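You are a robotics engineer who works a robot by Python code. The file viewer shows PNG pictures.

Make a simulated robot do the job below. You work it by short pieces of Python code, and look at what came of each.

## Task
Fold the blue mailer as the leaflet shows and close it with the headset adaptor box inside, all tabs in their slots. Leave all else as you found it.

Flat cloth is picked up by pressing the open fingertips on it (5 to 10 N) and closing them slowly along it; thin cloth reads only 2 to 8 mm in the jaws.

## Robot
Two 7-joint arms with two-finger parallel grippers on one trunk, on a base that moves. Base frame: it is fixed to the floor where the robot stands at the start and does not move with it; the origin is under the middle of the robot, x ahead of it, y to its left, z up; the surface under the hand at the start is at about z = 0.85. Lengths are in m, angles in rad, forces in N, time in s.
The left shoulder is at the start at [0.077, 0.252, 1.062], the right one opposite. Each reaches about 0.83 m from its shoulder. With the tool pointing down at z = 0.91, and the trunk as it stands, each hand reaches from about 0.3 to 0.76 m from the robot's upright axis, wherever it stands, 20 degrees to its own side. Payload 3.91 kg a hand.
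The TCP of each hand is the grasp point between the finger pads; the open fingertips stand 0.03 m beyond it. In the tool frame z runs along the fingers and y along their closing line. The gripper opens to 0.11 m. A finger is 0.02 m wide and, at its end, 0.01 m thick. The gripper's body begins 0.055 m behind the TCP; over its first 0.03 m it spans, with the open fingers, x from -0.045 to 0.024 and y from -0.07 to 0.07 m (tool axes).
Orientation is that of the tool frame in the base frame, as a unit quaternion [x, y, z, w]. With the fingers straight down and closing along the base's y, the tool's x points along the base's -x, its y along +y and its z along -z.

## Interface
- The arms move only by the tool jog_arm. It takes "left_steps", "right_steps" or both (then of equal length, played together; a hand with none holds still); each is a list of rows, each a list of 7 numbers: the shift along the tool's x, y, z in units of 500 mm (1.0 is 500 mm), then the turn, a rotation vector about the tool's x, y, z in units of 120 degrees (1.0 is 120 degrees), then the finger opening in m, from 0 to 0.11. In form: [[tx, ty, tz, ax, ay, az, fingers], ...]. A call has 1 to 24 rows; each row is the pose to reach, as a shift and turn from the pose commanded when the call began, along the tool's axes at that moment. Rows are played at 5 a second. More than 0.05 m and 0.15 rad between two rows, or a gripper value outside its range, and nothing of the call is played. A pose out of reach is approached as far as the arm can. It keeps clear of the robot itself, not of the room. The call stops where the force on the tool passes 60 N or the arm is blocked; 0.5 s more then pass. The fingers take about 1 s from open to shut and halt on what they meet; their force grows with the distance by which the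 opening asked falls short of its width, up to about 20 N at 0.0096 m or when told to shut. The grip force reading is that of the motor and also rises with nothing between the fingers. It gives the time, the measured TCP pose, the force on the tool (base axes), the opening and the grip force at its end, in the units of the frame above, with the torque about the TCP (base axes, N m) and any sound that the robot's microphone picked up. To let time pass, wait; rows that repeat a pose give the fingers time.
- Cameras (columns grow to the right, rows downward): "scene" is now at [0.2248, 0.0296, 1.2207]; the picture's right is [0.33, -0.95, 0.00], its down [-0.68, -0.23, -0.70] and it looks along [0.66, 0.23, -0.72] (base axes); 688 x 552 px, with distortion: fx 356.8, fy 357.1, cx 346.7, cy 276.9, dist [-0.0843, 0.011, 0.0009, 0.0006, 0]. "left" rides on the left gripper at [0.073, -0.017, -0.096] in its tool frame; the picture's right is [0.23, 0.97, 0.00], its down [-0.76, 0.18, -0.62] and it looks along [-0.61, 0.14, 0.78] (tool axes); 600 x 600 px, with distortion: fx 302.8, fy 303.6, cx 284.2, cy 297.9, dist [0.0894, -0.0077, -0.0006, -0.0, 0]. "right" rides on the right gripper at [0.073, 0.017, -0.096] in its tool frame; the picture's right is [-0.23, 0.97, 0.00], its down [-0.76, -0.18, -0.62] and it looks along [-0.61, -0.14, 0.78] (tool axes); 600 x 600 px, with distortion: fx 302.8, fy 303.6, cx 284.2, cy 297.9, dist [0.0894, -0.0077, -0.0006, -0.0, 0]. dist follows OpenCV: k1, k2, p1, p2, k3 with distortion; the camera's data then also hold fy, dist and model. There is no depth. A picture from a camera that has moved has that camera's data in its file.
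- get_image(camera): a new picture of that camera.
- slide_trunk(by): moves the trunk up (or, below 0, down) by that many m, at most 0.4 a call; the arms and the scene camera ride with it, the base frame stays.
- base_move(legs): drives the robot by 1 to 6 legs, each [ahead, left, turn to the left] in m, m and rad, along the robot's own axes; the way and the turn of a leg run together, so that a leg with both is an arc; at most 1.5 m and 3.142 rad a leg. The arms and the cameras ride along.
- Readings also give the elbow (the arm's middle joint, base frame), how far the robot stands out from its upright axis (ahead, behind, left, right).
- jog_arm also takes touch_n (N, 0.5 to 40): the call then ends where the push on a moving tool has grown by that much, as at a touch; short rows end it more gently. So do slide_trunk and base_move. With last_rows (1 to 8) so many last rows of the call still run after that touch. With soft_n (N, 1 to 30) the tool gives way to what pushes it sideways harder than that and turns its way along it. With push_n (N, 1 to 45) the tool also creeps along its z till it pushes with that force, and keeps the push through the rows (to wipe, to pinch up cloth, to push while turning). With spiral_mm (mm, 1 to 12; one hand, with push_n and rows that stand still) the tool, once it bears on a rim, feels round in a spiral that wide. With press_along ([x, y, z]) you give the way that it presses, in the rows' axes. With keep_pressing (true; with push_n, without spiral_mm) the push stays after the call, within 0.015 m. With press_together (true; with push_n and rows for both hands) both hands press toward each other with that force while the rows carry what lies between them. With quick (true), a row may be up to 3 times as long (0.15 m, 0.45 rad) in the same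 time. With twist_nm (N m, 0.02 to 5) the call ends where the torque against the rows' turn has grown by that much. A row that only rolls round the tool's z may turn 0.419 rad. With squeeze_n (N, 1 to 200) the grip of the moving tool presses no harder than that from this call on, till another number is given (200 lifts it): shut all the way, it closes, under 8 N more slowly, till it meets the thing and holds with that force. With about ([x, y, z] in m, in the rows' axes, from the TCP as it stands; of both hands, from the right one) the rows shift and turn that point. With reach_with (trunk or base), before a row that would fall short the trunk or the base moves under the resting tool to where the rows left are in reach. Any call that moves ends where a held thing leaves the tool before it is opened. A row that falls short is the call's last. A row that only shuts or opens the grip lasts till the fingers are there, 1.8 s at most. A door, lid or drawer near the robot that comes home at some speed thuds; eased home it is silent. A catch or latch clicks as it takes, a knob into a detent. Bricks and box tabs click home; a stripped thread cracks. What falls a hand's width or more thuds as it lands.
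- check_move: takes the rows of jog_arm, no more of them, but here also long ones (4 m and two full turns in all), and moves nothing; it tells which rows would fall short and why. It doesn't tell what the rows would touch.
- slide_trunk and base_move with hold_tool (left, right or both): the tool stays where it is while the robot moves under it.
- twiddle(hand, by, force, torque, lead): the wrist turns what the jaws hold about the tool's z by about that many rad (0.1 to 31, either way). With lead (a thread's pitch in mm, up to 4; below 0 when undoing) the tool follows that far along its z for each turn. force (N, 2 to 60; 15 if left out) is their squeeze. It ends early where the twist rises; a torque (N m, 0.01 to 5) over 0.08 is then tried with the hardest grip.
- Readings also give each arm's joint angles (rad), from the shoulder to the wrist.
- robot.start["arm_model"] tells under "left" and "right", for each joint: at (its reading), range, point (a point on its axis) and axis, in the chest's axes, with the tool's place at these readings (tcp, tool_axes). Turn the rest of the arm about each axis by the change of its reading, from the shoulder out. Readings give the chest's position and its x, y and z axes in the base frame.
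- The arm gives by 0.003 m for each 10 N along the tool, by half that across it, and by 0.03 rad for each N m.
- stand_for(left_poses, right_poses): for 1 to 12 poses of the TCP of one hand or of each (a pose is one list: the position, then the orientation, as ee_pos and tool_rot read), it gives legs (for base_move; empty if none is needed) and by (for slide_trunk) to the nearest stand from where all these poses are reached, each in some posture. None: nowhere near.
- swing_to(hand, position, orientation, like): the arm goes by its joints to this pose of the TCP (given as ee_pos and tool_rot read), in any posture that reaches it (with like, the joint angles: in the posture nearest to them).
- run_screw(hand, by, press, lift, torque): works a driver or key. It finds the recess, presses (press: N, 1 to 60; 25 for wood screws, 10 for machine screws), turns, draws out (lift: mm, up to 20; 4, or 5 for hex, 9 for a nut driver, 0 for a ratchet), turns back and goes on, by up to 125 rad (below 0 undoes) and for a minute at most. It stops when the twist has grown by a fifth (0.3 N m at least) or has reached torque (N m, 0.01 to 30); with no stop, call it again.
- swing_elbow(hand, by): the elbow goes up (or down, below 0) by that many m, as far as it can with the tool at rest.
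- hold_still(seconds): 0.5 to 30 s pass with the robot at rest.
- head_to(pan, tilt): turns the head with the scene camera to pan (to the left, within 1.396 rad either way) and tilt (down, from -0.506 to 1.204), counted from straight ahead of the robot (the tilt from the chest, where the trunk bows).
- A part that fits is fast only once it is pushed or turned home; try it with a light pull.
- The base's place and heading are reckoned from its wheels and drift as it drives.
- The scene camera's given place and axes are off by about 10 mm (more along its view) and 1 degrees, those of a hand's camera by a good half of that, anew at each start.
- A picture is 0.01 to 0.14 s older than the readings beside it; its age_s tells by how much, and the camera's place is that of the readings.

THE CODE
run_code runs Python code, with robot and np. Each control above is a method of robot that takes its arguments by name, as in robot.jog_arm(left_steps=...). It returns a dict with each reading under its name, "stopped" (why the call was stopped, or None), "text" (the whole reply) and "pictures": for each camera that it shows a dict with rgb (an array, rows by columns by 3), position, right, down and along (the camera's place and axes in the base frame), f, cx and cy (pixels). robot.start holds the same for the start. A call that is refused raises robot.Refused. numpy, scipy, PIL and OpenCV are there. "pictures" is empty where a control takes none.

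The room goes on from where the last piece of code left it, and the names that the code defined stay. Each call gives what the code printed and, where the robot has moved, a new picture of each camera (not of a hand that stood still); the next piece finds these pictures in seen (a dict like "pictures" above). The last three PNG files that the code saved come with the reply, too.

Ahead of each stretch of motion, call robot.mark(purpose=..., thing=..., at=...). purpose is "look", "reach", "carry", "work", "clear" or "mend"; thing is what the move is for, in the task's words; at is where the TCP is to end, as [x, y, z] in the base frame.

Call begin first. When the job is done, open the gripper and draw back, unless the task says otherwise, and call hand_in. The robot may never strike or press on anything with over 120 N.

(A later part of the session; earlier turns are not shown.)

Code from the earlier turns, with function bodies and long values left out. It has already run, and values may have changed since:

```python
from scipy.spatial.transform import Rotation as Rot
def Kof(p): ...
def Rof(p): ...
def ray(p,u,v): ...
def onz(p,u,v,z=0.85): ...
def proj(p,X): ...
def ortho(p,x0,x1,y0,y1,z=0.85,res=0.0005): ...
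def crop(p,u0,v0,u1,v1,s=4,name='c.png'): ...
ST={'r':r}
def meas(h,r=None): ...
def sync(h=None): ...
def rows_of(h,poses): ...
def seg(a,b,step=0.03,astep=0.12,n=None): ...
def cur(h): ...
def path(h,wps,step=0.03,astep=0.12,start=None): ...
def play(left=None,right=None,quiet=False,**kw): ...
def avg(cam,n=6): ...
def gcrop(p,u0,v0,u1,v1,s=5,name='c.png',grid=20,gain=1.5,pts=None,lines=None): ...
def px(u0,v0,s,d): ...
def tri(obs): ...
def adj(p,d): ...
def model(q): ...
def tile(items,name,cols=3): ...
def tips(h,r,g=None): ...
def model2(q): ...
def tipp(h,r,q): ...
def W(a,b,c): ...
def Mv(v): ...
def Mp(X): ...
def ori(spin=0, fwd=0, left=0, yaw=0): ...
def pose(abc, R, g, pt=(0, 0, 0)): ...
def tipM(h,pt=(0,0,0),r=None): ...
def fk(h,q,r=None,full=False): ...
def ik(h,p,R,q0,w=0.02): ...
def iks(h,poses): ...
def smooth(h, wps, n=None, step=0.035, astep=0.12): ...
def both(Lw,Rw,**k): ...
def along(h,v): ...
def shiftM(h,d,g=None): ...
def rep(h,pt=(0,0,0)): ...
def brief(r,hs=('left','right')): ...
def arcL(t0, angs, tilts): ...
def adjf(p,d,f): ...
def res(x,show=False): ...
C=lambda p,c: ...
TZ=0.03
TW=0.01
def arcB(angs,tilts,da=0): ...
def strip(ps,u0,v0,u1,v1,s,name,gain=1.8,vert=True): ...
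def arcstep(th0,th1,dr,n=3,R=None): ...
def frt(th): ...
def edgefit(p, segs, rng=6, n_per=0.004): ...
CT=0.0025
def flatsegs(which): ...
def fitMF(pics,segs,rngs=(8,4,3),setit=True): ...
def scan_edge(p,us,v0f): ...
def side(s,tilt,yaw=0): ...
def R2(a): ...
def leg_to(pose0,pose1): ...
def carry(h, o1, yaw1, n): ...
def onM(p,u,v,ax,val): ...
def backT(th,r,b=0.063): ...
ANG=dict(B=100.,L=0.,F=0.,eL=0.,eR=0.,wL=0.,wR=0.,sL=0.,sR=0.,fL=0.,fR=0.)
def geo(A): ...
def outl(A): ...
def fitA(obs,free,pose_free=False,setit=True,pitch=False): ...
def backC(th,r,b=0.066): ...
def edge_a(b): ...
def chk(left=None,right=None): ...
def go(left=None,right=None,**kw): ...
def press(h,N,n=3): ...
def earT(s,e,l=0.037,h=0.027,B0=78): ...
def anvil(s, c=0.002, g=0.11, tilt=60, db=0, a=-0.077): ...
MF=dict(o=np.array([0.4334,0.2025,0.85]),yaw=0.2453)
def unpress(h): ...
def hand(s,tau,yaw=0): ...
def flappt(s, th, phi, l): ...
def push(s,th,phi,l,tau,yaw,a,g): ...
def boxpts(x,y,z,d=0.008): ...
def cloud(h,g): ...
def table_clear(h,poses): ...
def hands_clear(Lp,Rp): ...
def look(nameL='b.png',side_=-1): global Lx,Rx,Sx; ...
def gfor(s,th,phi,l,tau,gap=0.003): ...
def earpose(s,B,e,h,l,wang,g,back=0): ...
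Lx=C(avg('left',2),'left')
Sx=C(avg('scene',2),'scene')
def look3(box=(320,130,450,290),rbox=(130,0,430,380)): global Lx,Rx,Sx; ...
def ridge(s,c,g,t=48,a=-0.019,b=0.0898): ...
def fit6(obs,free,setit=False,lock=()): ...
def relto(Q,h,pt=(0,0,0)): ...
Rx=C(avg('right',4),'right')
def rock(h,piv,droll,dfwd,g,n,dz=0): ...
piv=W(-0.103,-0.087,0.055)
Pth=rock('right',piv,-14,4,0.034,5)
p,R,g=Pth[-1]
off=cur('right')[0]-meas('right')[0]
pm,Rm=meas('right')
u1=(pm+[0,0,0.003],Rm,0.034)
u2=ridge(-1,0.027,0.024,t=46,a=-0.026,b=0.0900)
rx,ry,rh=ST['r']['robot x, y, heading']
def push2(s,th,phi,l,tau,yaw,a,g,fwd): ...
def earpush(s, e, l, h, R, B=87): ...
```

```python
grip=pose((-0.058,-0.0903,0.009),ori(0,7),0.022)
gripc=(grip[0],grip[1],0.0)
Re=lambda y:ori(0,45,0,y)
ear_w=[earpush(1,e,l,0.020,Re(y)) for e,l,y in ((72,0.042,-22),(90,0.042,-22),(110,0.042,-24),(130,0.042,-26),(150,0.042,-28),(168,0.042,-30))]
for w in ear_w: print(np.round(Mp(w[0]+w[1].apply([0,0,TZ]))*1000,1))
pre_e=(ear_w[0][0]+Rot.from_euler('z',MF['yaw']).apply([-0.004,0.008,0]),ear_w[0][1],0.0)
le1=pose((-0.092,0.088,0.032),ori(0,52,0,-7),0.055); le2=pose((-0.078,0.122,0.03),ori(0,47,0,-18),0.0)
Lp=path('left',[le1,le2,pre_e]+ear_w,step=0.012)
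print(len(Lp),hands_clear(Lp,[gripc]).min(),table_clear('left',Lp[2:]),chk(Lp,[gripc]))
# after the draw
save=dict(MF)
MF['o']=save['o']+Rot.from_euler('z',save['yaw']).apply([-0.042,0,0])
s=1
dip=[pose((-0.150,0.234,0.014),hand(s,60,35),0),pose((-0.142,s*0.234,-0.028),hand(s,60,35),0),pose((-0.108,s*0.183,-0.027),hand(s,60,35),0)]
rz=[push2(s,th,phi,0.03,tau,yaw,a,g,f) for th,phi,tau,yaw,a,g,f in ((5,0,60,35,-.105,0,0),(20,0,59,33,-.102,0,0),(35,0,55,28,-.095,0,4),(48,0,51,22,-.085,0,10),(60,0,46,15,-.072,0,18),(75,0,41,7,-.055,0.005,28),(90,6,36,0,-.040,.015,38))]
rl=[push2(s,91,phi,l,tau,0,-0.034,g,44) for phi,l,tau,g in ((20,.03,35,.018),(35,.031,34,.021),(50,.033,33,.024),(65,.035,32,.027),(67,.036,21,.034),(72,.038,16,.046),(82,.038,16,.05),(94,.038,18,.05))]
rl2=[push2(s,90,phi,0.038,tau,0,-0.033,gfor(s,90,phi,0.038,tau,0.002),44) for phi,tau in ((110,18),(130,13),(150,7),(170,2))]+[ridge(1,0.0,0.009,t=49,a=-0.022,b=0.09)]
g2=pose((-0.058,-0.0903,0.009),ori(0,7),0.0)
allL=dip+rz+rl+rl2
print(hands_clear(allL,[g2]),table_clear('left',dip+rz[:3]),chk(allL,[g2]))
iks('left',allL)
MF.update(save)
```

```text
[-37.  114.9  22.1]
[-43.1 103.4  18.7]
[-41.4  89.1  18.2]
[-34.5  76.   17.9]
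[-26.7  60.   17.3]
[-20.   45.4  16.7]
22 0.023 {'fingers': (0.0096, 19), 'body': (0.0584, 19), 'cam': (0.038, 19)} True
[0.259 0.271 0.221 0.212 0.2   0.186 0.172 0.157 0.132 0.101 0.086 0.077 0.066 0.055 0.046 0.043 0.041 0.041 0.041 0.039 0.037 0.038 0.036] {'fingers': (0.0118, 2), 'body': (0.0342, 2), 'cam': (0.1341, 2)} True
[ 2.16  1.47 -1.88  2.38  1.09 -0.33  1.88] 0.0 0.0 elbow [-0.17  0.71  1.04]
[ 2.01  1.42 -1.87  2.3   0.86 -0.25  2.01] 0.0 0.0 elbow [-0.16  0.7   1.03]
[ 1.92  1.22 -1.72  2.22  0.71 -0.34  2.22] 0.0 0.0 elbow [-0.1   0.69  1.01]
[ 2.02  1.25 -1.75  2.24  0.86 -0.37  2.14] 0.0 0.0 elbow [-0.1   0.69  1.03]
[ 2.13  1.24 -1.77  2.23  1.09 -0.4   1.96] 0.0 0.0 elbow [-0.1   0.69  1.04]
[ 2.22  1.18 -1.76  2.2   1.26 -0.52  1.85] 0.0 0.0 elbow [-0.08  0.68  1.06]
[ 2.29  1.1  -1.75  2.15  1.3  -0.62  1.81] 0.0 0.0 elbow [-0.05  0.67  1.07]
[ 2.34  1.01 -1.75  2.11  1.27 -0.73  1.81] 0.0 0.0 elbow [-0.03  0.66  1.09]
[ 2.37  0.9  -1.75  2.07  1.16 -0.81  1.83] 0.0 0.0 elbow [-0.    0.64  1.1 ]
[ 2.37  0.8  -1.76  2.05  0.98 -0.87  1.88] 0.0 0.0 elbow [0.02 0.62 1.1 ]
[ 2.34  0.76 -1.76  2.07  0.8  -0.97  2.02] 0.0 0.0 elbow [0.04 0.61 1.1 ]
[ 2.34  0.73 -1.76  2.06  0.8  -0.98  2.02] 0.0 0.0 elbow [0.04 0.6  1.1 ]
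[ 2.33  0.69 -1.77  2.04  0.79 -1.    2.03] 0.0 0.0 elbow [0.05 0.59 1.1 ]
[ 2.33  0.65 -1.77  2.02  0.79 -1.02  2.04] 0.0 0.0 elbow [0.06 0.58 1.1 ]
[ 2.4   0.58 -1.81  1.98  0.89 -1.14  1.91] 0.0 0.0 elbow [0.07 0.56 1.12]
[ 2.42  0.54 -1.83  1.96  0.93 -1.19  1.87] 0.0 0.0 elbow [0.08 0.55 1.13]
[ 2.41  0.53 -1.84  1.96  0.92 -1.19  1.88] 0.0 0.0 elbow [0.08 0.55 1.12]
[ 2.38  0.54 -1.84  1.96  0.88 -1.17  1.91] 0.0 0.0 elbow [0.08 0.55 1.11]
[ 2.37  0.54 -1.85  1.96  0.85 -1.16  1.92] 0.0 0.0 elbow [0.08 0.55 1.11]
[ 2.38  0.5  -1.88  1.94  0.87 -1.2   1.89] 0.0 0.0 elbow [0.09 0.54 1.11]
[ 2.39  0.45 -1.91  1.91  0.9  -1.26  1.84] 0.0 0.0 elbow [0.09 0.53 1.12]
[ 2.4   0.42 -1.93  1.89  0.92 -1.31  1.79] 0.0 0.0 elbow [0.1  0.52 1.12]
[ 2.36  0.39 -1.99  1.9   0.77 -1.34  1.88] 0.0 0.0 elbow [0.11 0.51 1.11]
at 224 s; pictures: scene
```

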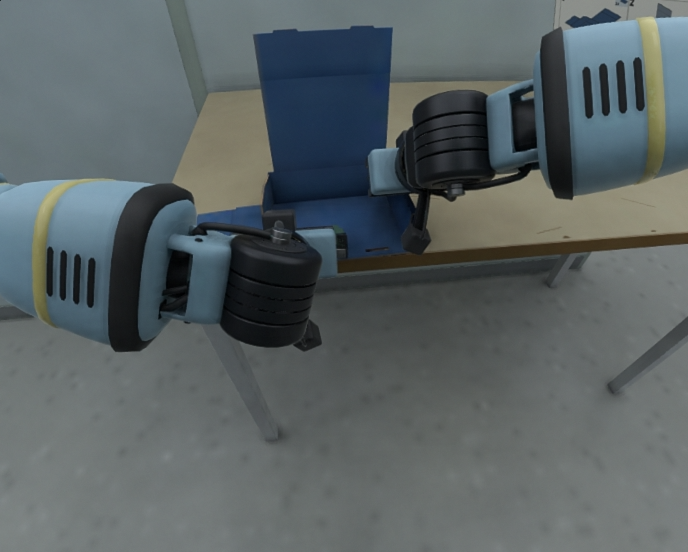

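```python
robot.mark(purpose='reach',thing="mailer's right wall",at=[float(x) for x in grip[0]])
r=go(right=smooth('right',[pose((-0.046,-0.0902,0.022),ori(0,26),0.023),grip])+[gripc])
ear_w=[earpush(1,e,l,0.026,Re(y)) for e,l,y in ((72,0.042,-22),(90,0.042,-22),(110,0.042,-24),(130,0.042,-26),(150,0.042,-28),(167,0.042,-30))]
pre_e=(ear_w[0][0]+Rot.from_euler('z',MF['yaw']).apply([-0.006,0.008,0]),ear_w[0][1],0.0)
unpress('left')
up=shiftM('left',(0,0,0.022))
robot.mark(purpose='reach',thing="mailer's left ear",at=[float(x) for x in pre_e[0]])
le1=pose((-0.092,0.092,0.034),ori(0,52,0,-7),0.05); le2=pose((-0.080,0.124,0.032),ori(0,47,0,-18),0.0)
r=go(left=[up]+path('left',[le1,le2,pre_e],step=0.014,start=up))
rep('right')
look3()
gcrop(Sx,170,15,430,290,4,'a.png',gain=2.0,lines=outl(ANG))
gcrop(Lx,100,60,500,400,2.6,'b.png',gain=2.0)
```

```text
right tip mm [-57.6 -89.4   8.9] err [ 0.5  0.7 -0.1] aerr [ 0.005  0.005 -0.001] F [0.9 0.1 0.3] T [0.01 0.12 0.06] open 0.0088 gf 20.2
  t 226.2 []
left tip mm [-42.1 125.2  28.2] err [0.7 1.9 0.4] aerr [ 0.019  0.005 -0.001] F [-0.   0.6 -0.4] T [0.01 0.02 0.01] open 0.0 gf 14.7
  t 228.6 []
right tip [-56.6 -89.7   8.2] F(M) [-0.9  1.   3.6] T(M) [ 0.03 -0.13  0.  ] open 0.0088
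at 229 s; pictures: scene, right, left, a.png, b.png
```

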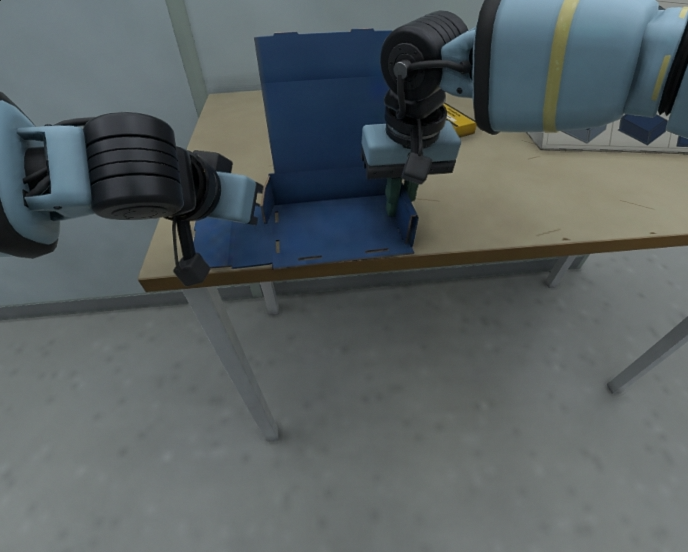

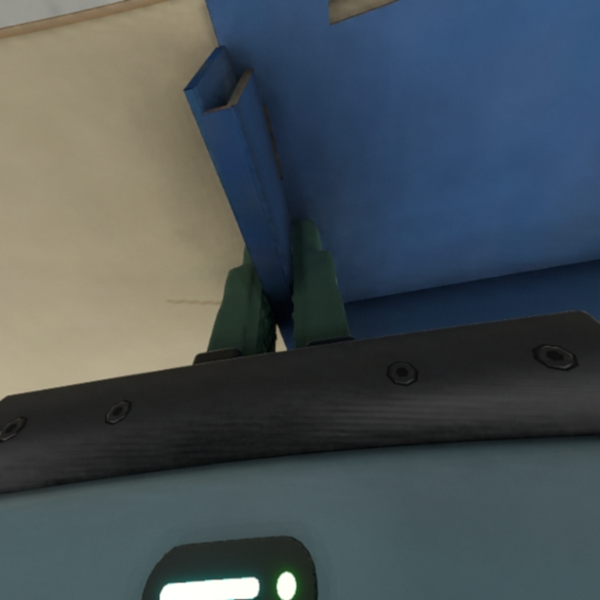

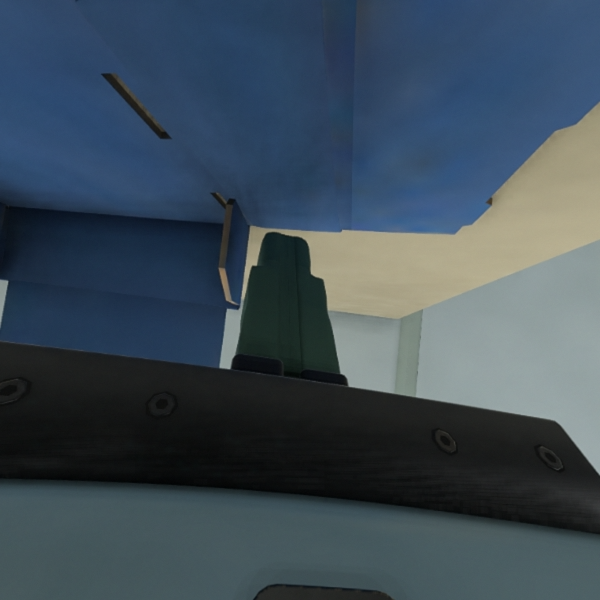

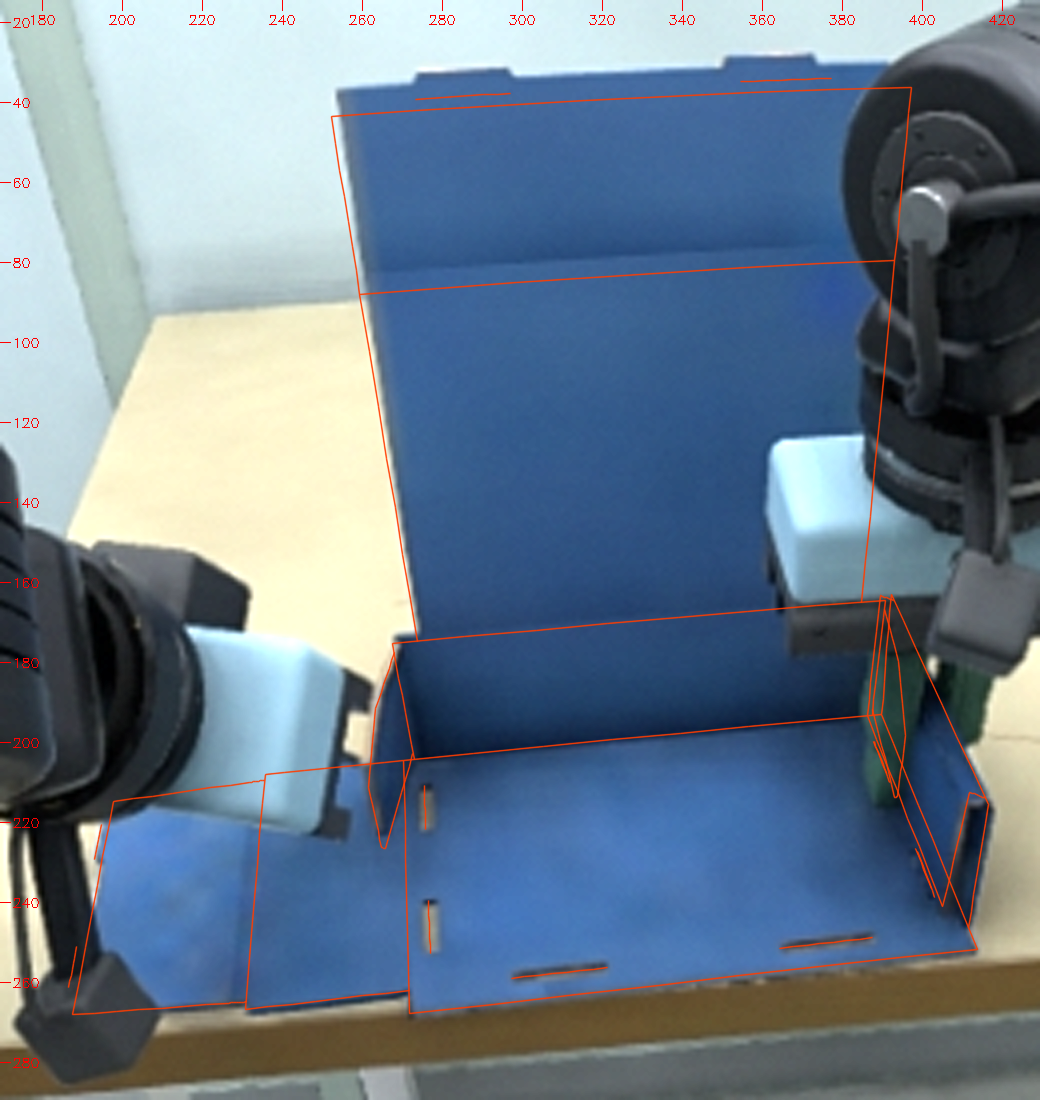

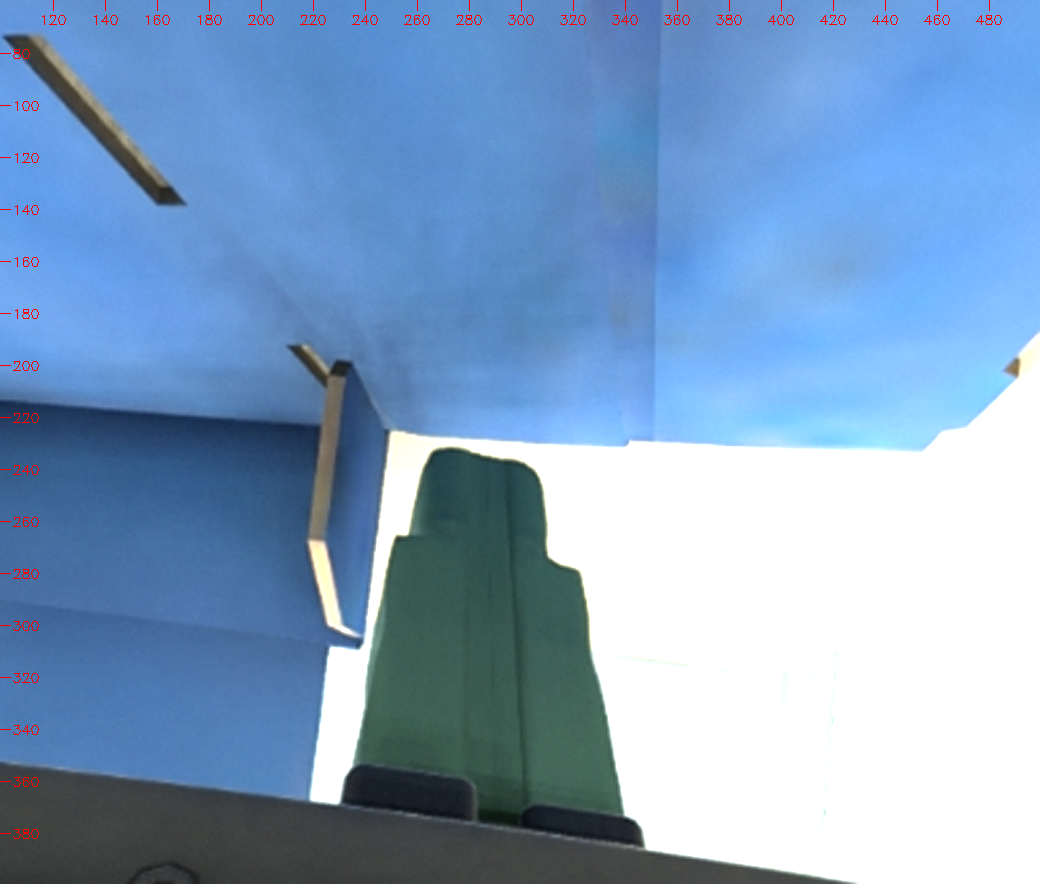

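```python
robot.mark(purpose='work',thing="mailer's left ear",at=[float(x) for x in ear_w[-1][0]])
r=go(left=path('left',ear_w,step=0.011)+[ear_w[-1]])
rep('right')
look3()
gcrop(Sx,170,100,430,290,4,'a.png',gain=2.0)
gcrop(Lx,100,60,500,400,2.6,'b.png',gain=2.0)
```

```text
left tip mm [-20.6  49.2  22. ] err [-0.2  3.  -0.4] aerr [0.023 0.001 0.001] F [-0.7  0.1 -0.6] T [ 0.02  0.03 -0.01] open 0.0 gf 14.8
  t 231.6 []
right tip [-56.3 -89.9   8.2] F(M) [-1.1  0.7  3.4] T(M) [-0.06 -0.18 -0.09] open 0.0088
at 232 s; pictures: scene, left, a.png, b.png
```

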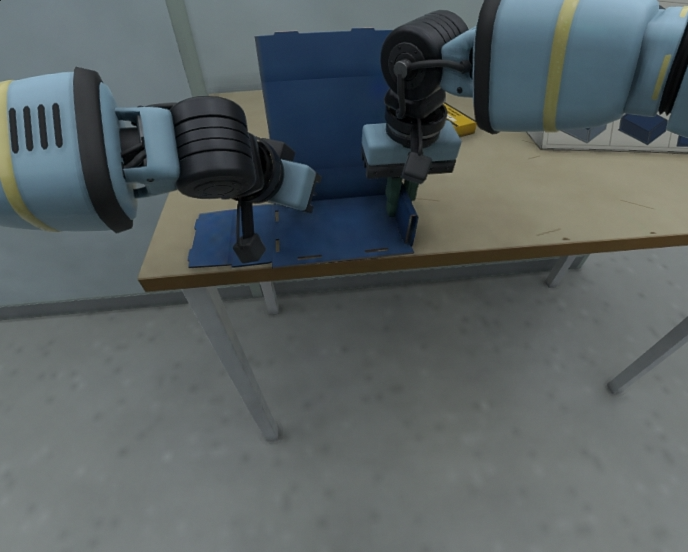

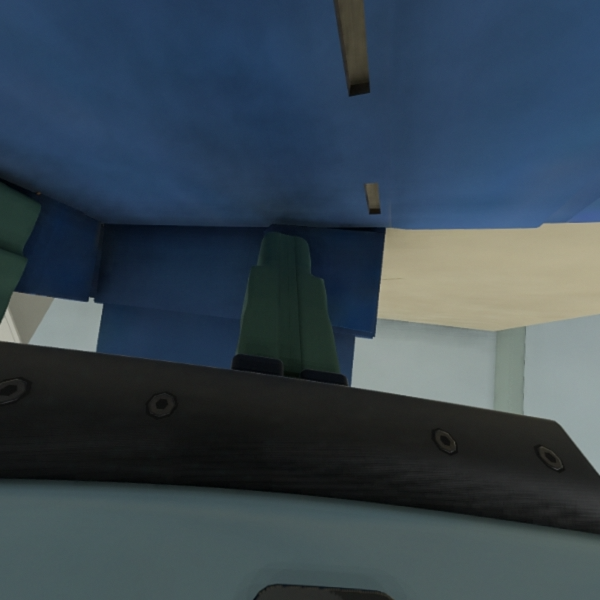

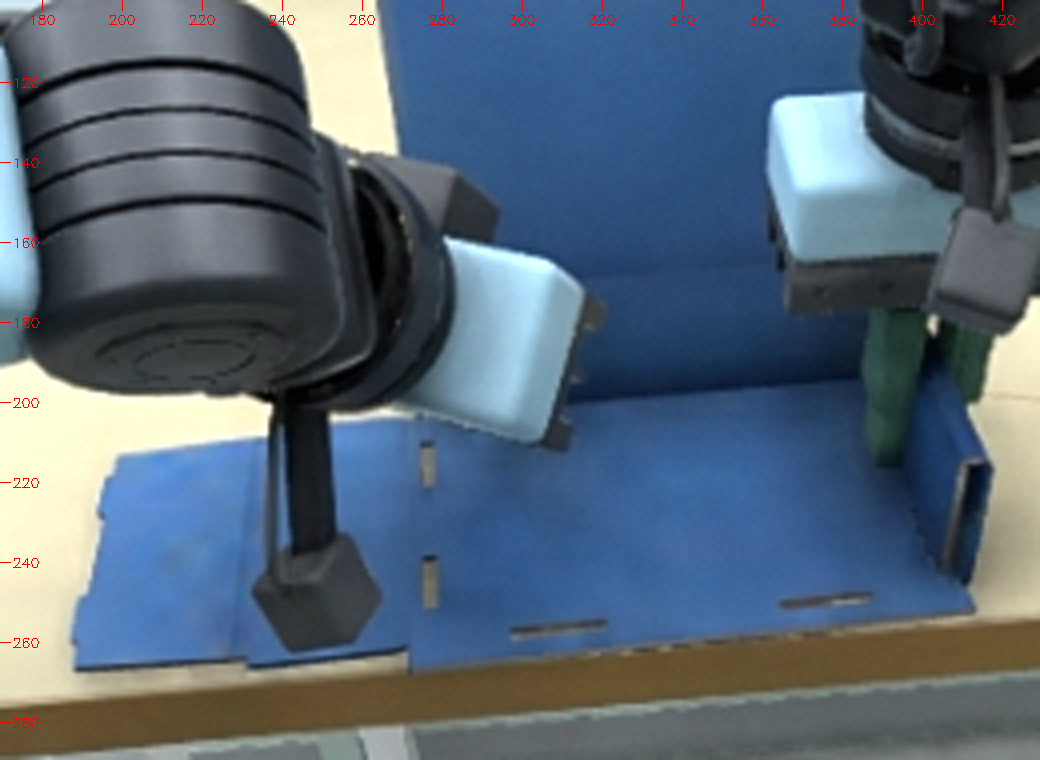

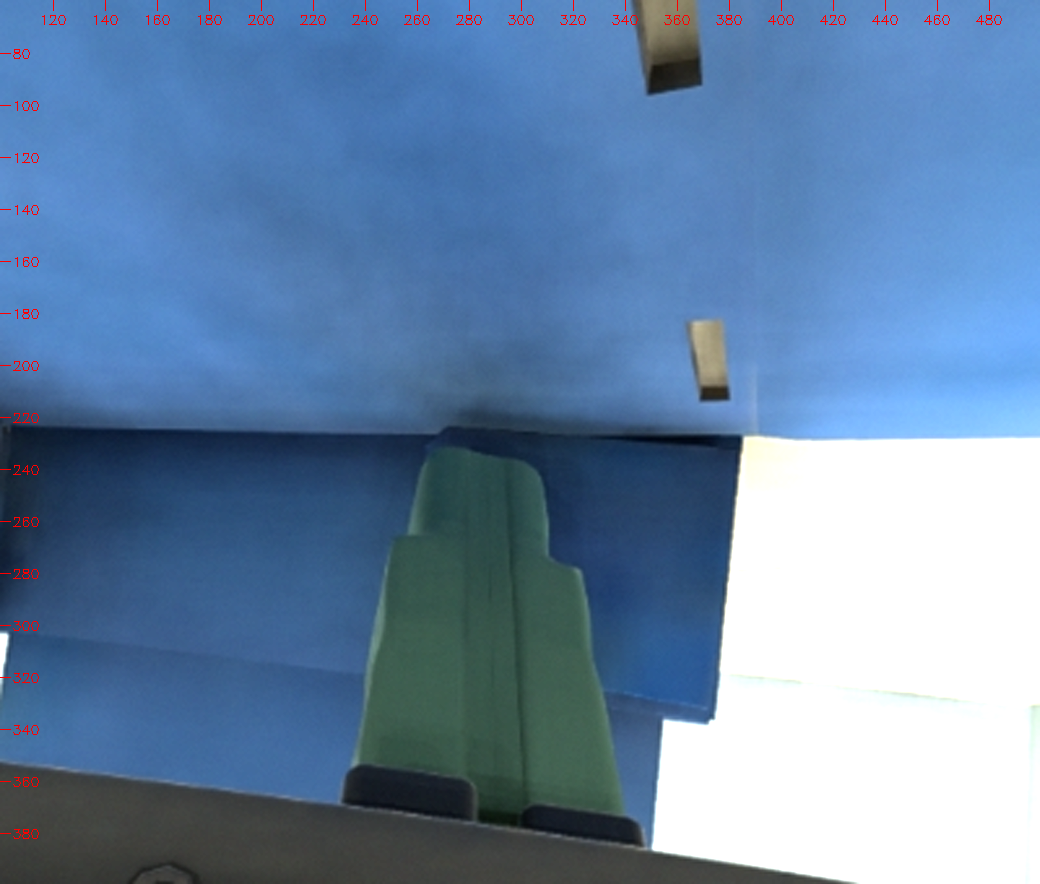

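```python
ANG.update(B=87,eL=160,wR=90,sR=88,fR=90,wL=0)
obsL={'L_s1f':(359.5,88),'L_s2n':(370.5,180),'L_s2f':(374.3,210.5),'L_eN2':(271,223.5),'L_sh':(372.5,337),'L_wFO':(541,226.5)}
obsS={'L_bN':(272.3,267),'R_bN':(413,251.8),'L_fso':(297.3,258),'L_fsi':(321,255.3),'R_fsi':(364.5,250.6),'R_fso':(387.5,248.5),'L_s1n':(277,251.7),'L_s1f':(277,238.5),'L_s2n':(276.5,221.3),'L_s2f':(276.3,209.7),'L_fNO':(188.2,266.5),'L_fFO':(199,213.7),'L_lF':(255.5,37)}
Q=fit6([(Sx,obsS),(Lx,obsL)],['B','eL'],lock=(2,4,5))
print(relto(Q,'left'),relto(Q,'right'))
```

```text
{'B': 83.4, 'eL': 161.5, 'da': -0.3, 'db': 0.3, 'dc': 0.0, 'yaw': -0.4, 'pitch': -0.0, 'roll': 0.0} res [-1.5  0.6  0.   0.3 -1.1  0.9 -0.7  1.  -0.9  1.1 -0.6  0.7 -0.9  0.8 -1.2  0.8 -1.1  0.4 -1.2  0.8 -1.6  1.  -1.4  0.5 -2.3 -1.  -2.9  2.3 -1.1
 -0.9  0.   0.7  2.  -0.4  0.9  0.1 -1.2 -2.6]
[-20.6  48.7  22. ] [-55.4 -90.6   8.2]
at 232 s; pictures: none, as the robot has not moved
```

```python
r=go(left=[shiftM('left',(0.0045,-0.001,0))]*2,quiet=True)
back_w=[earpush(1,e,0.044,0.027,Re(y),B=85) for e,y in ((150,-28),(130,-27),(110,-27),(88,-27))]
s=1
away=pose((-0.085,0.135,0.036),ori(0,36,-18,-12),0.0)
robot.mark(purpose='clear',thing="mailer's left ear",at=[float(x) for x in away[0]])
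r=go(left=path('left',back_w+[away],step=0.016))
rep('right')
look3()
gcrop(Sx,170,100,430,290,4,'a.png',gain=2.0)
gcrop(Lx,60,0,560,400,2.2,'b.png',gain=2.0)
```

```text
left tip mm [-85.7 137.5  38.3] err [-0.7  2.1  2.5] aerr [ 0.017  0.003 -0.   ] F [ 0.5  0.6 -0.5] T [0.   0.01 0.  ] open 0.0 gf 14.9
  t 234.9 []
right tip [-56.6 -89.9   8.2] F(M) [-1.4  0.6  5.6] T(M) [ 0.02 -0.21  0.03] open 0.0088
at 235 s; pictures: scene, left, a.png, b.png
```

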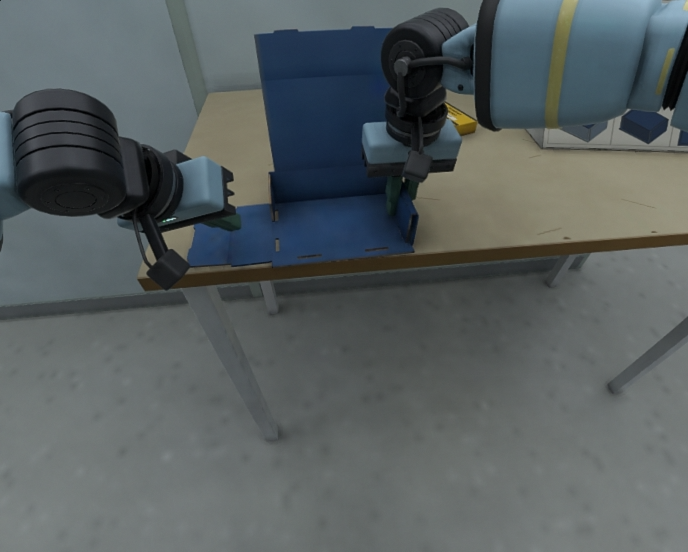

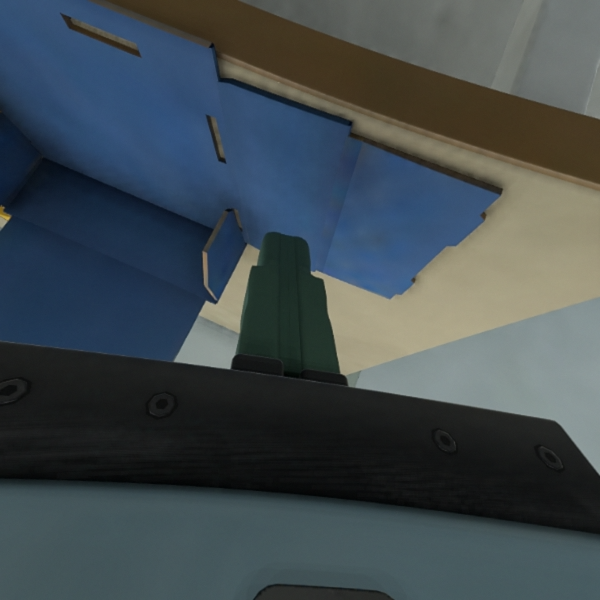

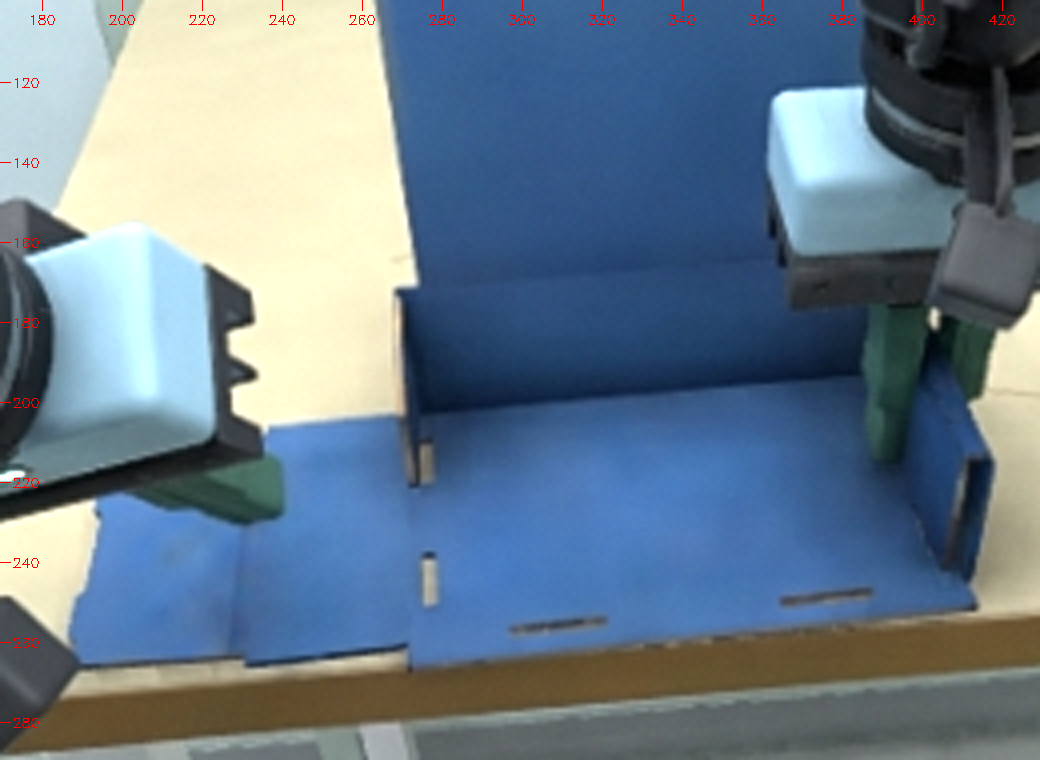

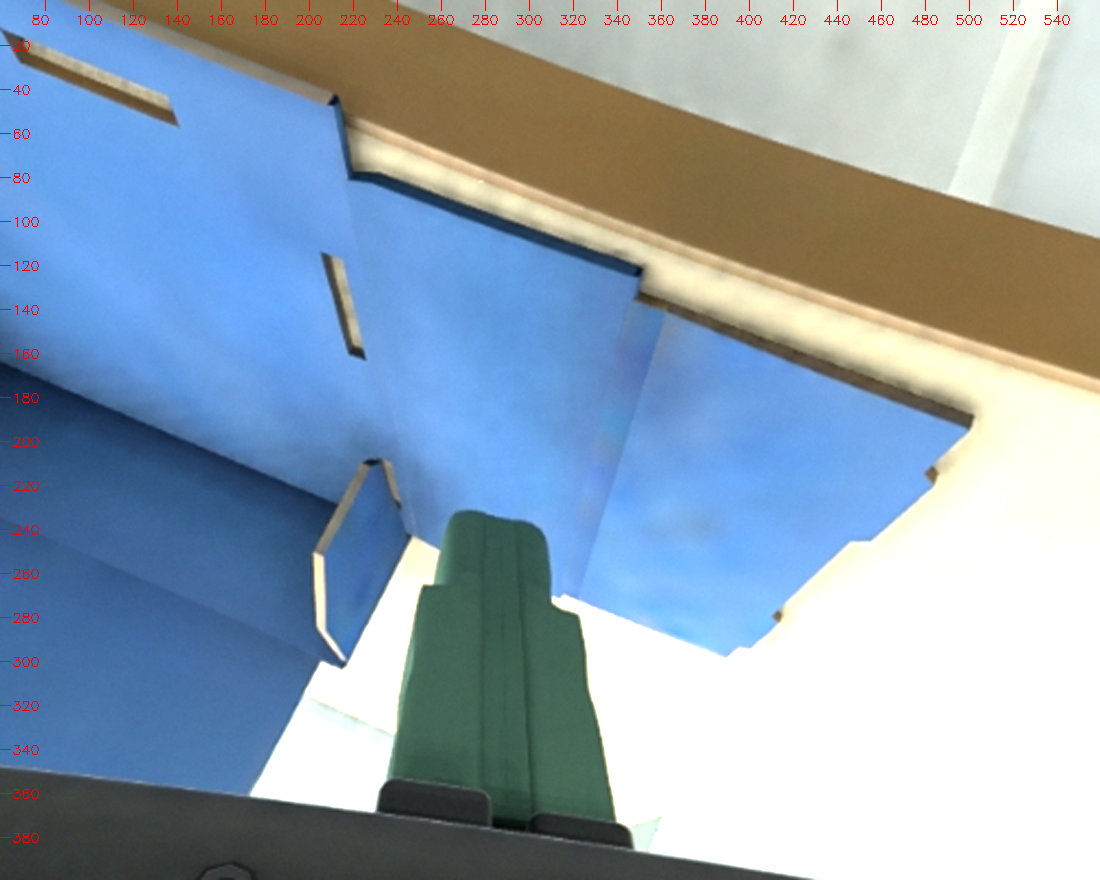

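```python
ANG.update(B=85,eL=90)
obsL={'L_s1n':(210,112),'L_s1f':(222,160),'L_eON':(227,211),'L_eOF':(204.5,251),'L_sh':(216,301),'L_bN':(212,45),'L_wNO':(351,122.5),'L_fNO':(502,190),'L_fFO':(390,297)}
obsS={'L_bN':(272.5,266.5),'R_bN':(413.3,251.3),'L_fso':(297.3,257.3),'L_fsi':(321,254.7),'R_fsi':(364.5,250),'R_fso':(387.5,247.7),'L_s1n':(277,251),'L_s1f':(277,237.5),'L_lF':(255.3,34.5)}
Q=fit6([(Sx,obsS),(Lx,obsL)],['B','eL'],lock=(2,4,5),setit=True)
print(relto(Q,'right'),edge_a(0.183))
Z=Rot.from_euler('z',MF['yaw']); dA=-0.085-edge_a(0.183); print(dA)
o1=MF['o']+Z.apply([-dA,0,0])
Rp=[(p+[0,0,0.002],R,g) for p,R,g in carry('right',o1,MF['yaw'],6)]
MF['o']=o1; s=1
d1=pose((-0.122,0.195,0.022),hand(s,56,42),0); d2=pose((-0.108,0.183,-0.030),hand(s,60,35),0)
Lp=smooth('left',[d1,d2],step=0.022)
print(len(Lp),table_clear('left',Lp))
Rp=[cur('right')]*(len(Lp)-2)+Rp
robot.mark(purpose='carry',thing="blue mailer",at=[float(x) for x in Rp[-1][0]])
r=go(left=Lp,right=Rp)
look3()
gcrop(Sx,150,100,450,330,3.6,'a.png',gain=2.0,lines=outl(ANG))
gcrop(Lx,0,0,600,400,2,'b.png',gain=2.0)
```

```text
{'B': 85.4, 'eL': 90.2, 'da': -1.8, 'db': 0.9, 'dc': -0.0, 'yaw': 0.0, 'pitch': -0.0, 'roll': -0.0} res [-1.6  1.4  0.6  0.2 -0.8  1.7 -0.3  1.5 -0.3  1.3  0.1  1.  -0.9  1.6 -1.4  1.9 -3.5  0.9 -1.2  0.7 -0.4  0.4 -0.2 -0.6  0.2  0.6 -0.3  3.1 -3.7
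 -0.2 -1.8  2.8  0.2  0.6  1.5  0.2]
[-54.9 -90.7   8.2] -0.12529604798961988
0.040296047989619874
13 {'fingers': (0.012, 12), 'body': (0.0335, 12), 'cam': (0.1191, 0)}
left tip mm [-106.4  185.5  -26.6] err [1.7 2.2 4. ] aerr [ 0.023  0.005 -0.001] F [ 0.9 -0.1 -0.4] T [-0.01 -0.02 -0.04] open 0.0 gf 14.8
right tip mm [-57.2 -90.5  12.1] err [-0.8  0.5  1.1] aerr [ 0.005  0.004 -0.003] F [-0.3 -0.  -1.1] T [-0.02  0.01  0.01] open 0.0088 gf 20.1
  t 239.4 []
at 239 s; pictures: scene, right, left, a.png, b.png
```

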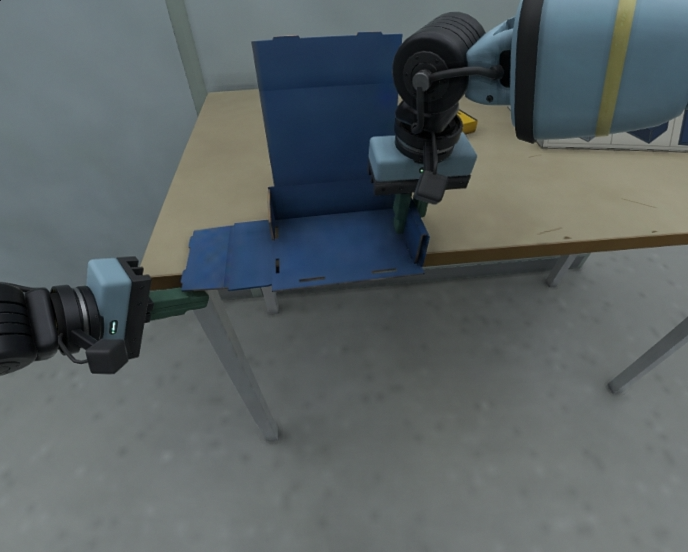

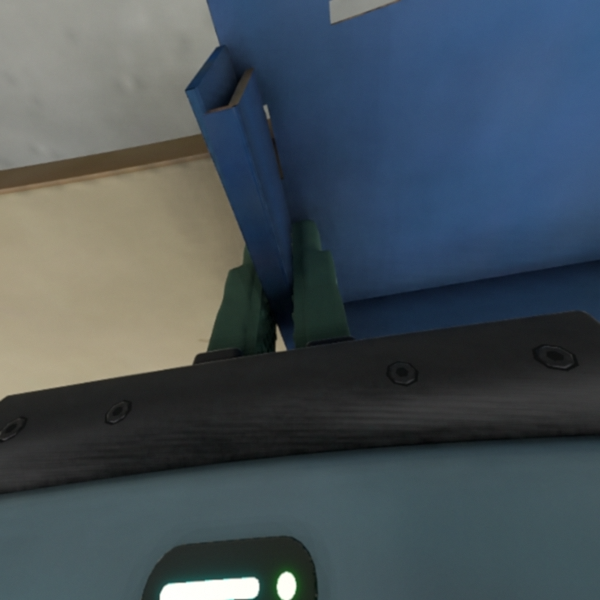

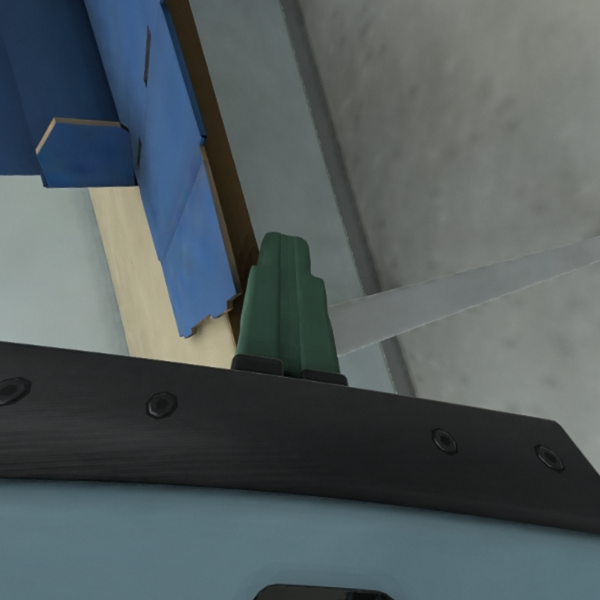

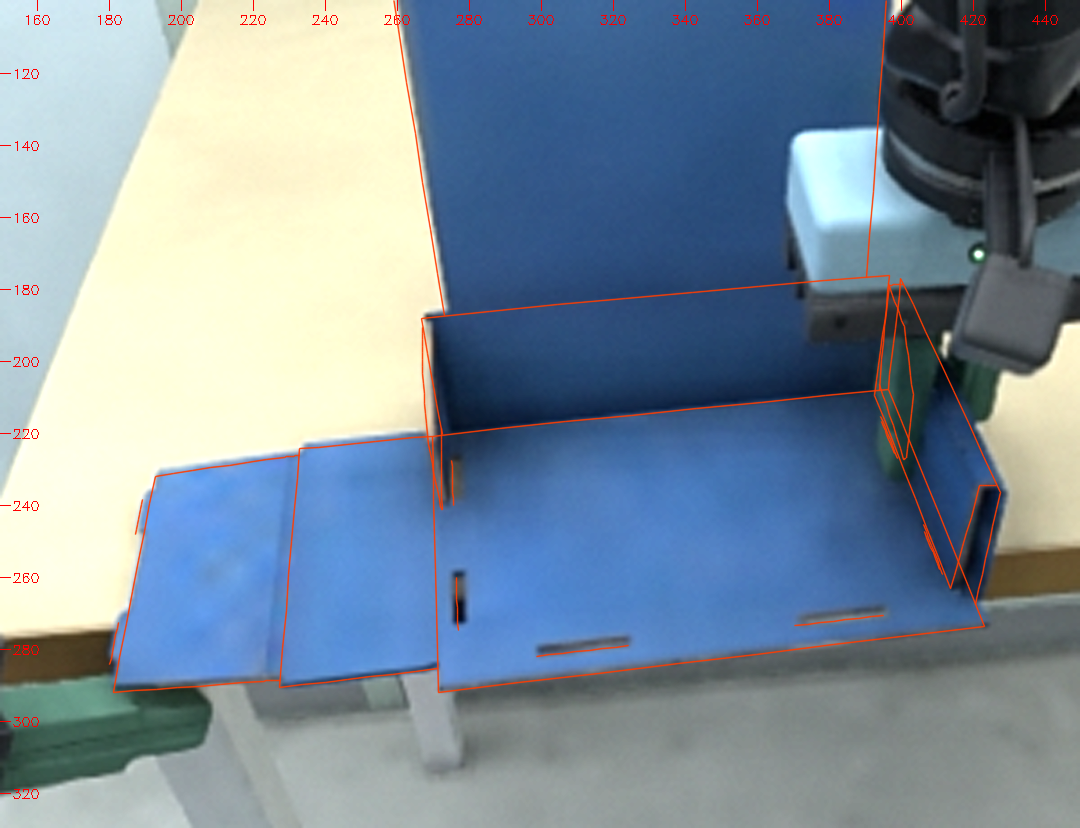

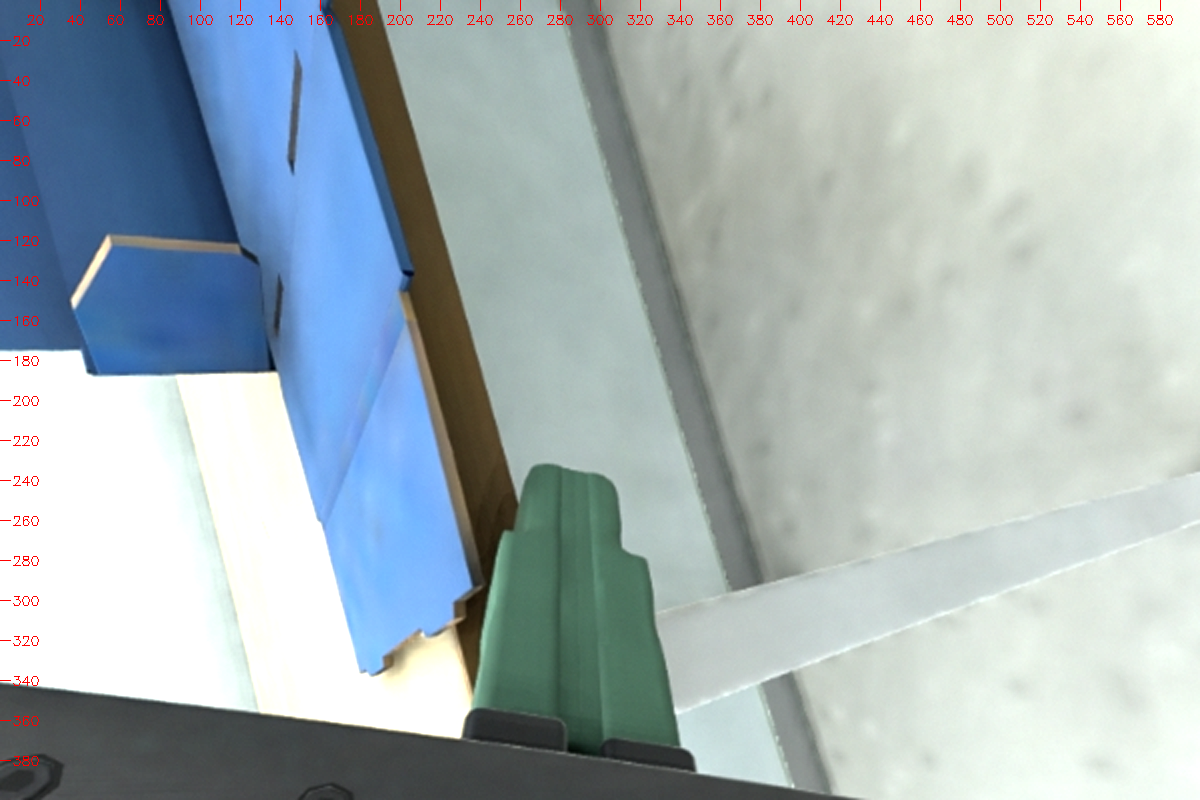

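```python
Z=Rot.from_euler('z',MF['yaw'])
def rolled(P,deg,dz,piv=(-0.057,-0.094,0.0)):
    D=Z*Rot.from_euler('x',deg,degrees=True)*Z.inv(); pv=W(*piv); return (pv+D.apply(P[0]-pv)+[0,0,dz],D*P[1],P[2])
hold0=pose((-0.0565,-0.0905,0.0085),ori(0,7),0.0)
H1=rolled(hold0,-4.5,-0.005)
s=1
rz=[push2(s,th,phi,0.03,tau,yaw,a,g,f) for th,phi,tau,yaw,a,g,f in ((5,0,60,35,-.105,0,0),(20,0,59,33,-.102,0,0),(35,0,55,28,-.095,0,4),(48,0,51,22,-.085,0,10),(60,0,46,15,-.072,0,18),(75,0,41,7,-.055,0.005,28),(90,6,36,0,-.040,.015,38))]
robot.mark(purpose='work',thing="mailer's left wall",at=[float(x) for x in rz[2][0]])
r=go(right=seg(cur('right'),H1,n=3))
r=go(left=path('left',rz[:3],step=0.012))
rep('right')
look3()
ANG.update(wL=35)
gcrop(Sx,150,100,450,330,3.6,'a.png',gain=2.0,lines=outl(ANG))
gcrop(Rx,150,0,420,400,2.6,'b.png',gain=2.2)
```

```text
right tip mm [-57.  -87.8   8.5] err [-0.5  1.   5.4] aerr [ 0.037  0.    -0.006] F [-0.5 -3.5  8.4] T [ 0.88 -0.03  0.05] open 0.0094 gf 19.5
  t 240.3 []
left tip mm [-94.5 176.3  48. ] err [0.3 2.1 4. ] aerr [ 0.021  0.005 -0.006] F [-0.1  1.9 -0.5] T [0.03 0.02 0.04] open 0.0 gf 15.0
  t 242.7 []
right tip [-56.5 -86.9   7.8] F(M) [-0.7 -1.9  8.7] T(M) [ 0.87 -0.02 -0.12] open 0.0095
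at 243 s; pictures: scene, right, left, a.png, b.png
```

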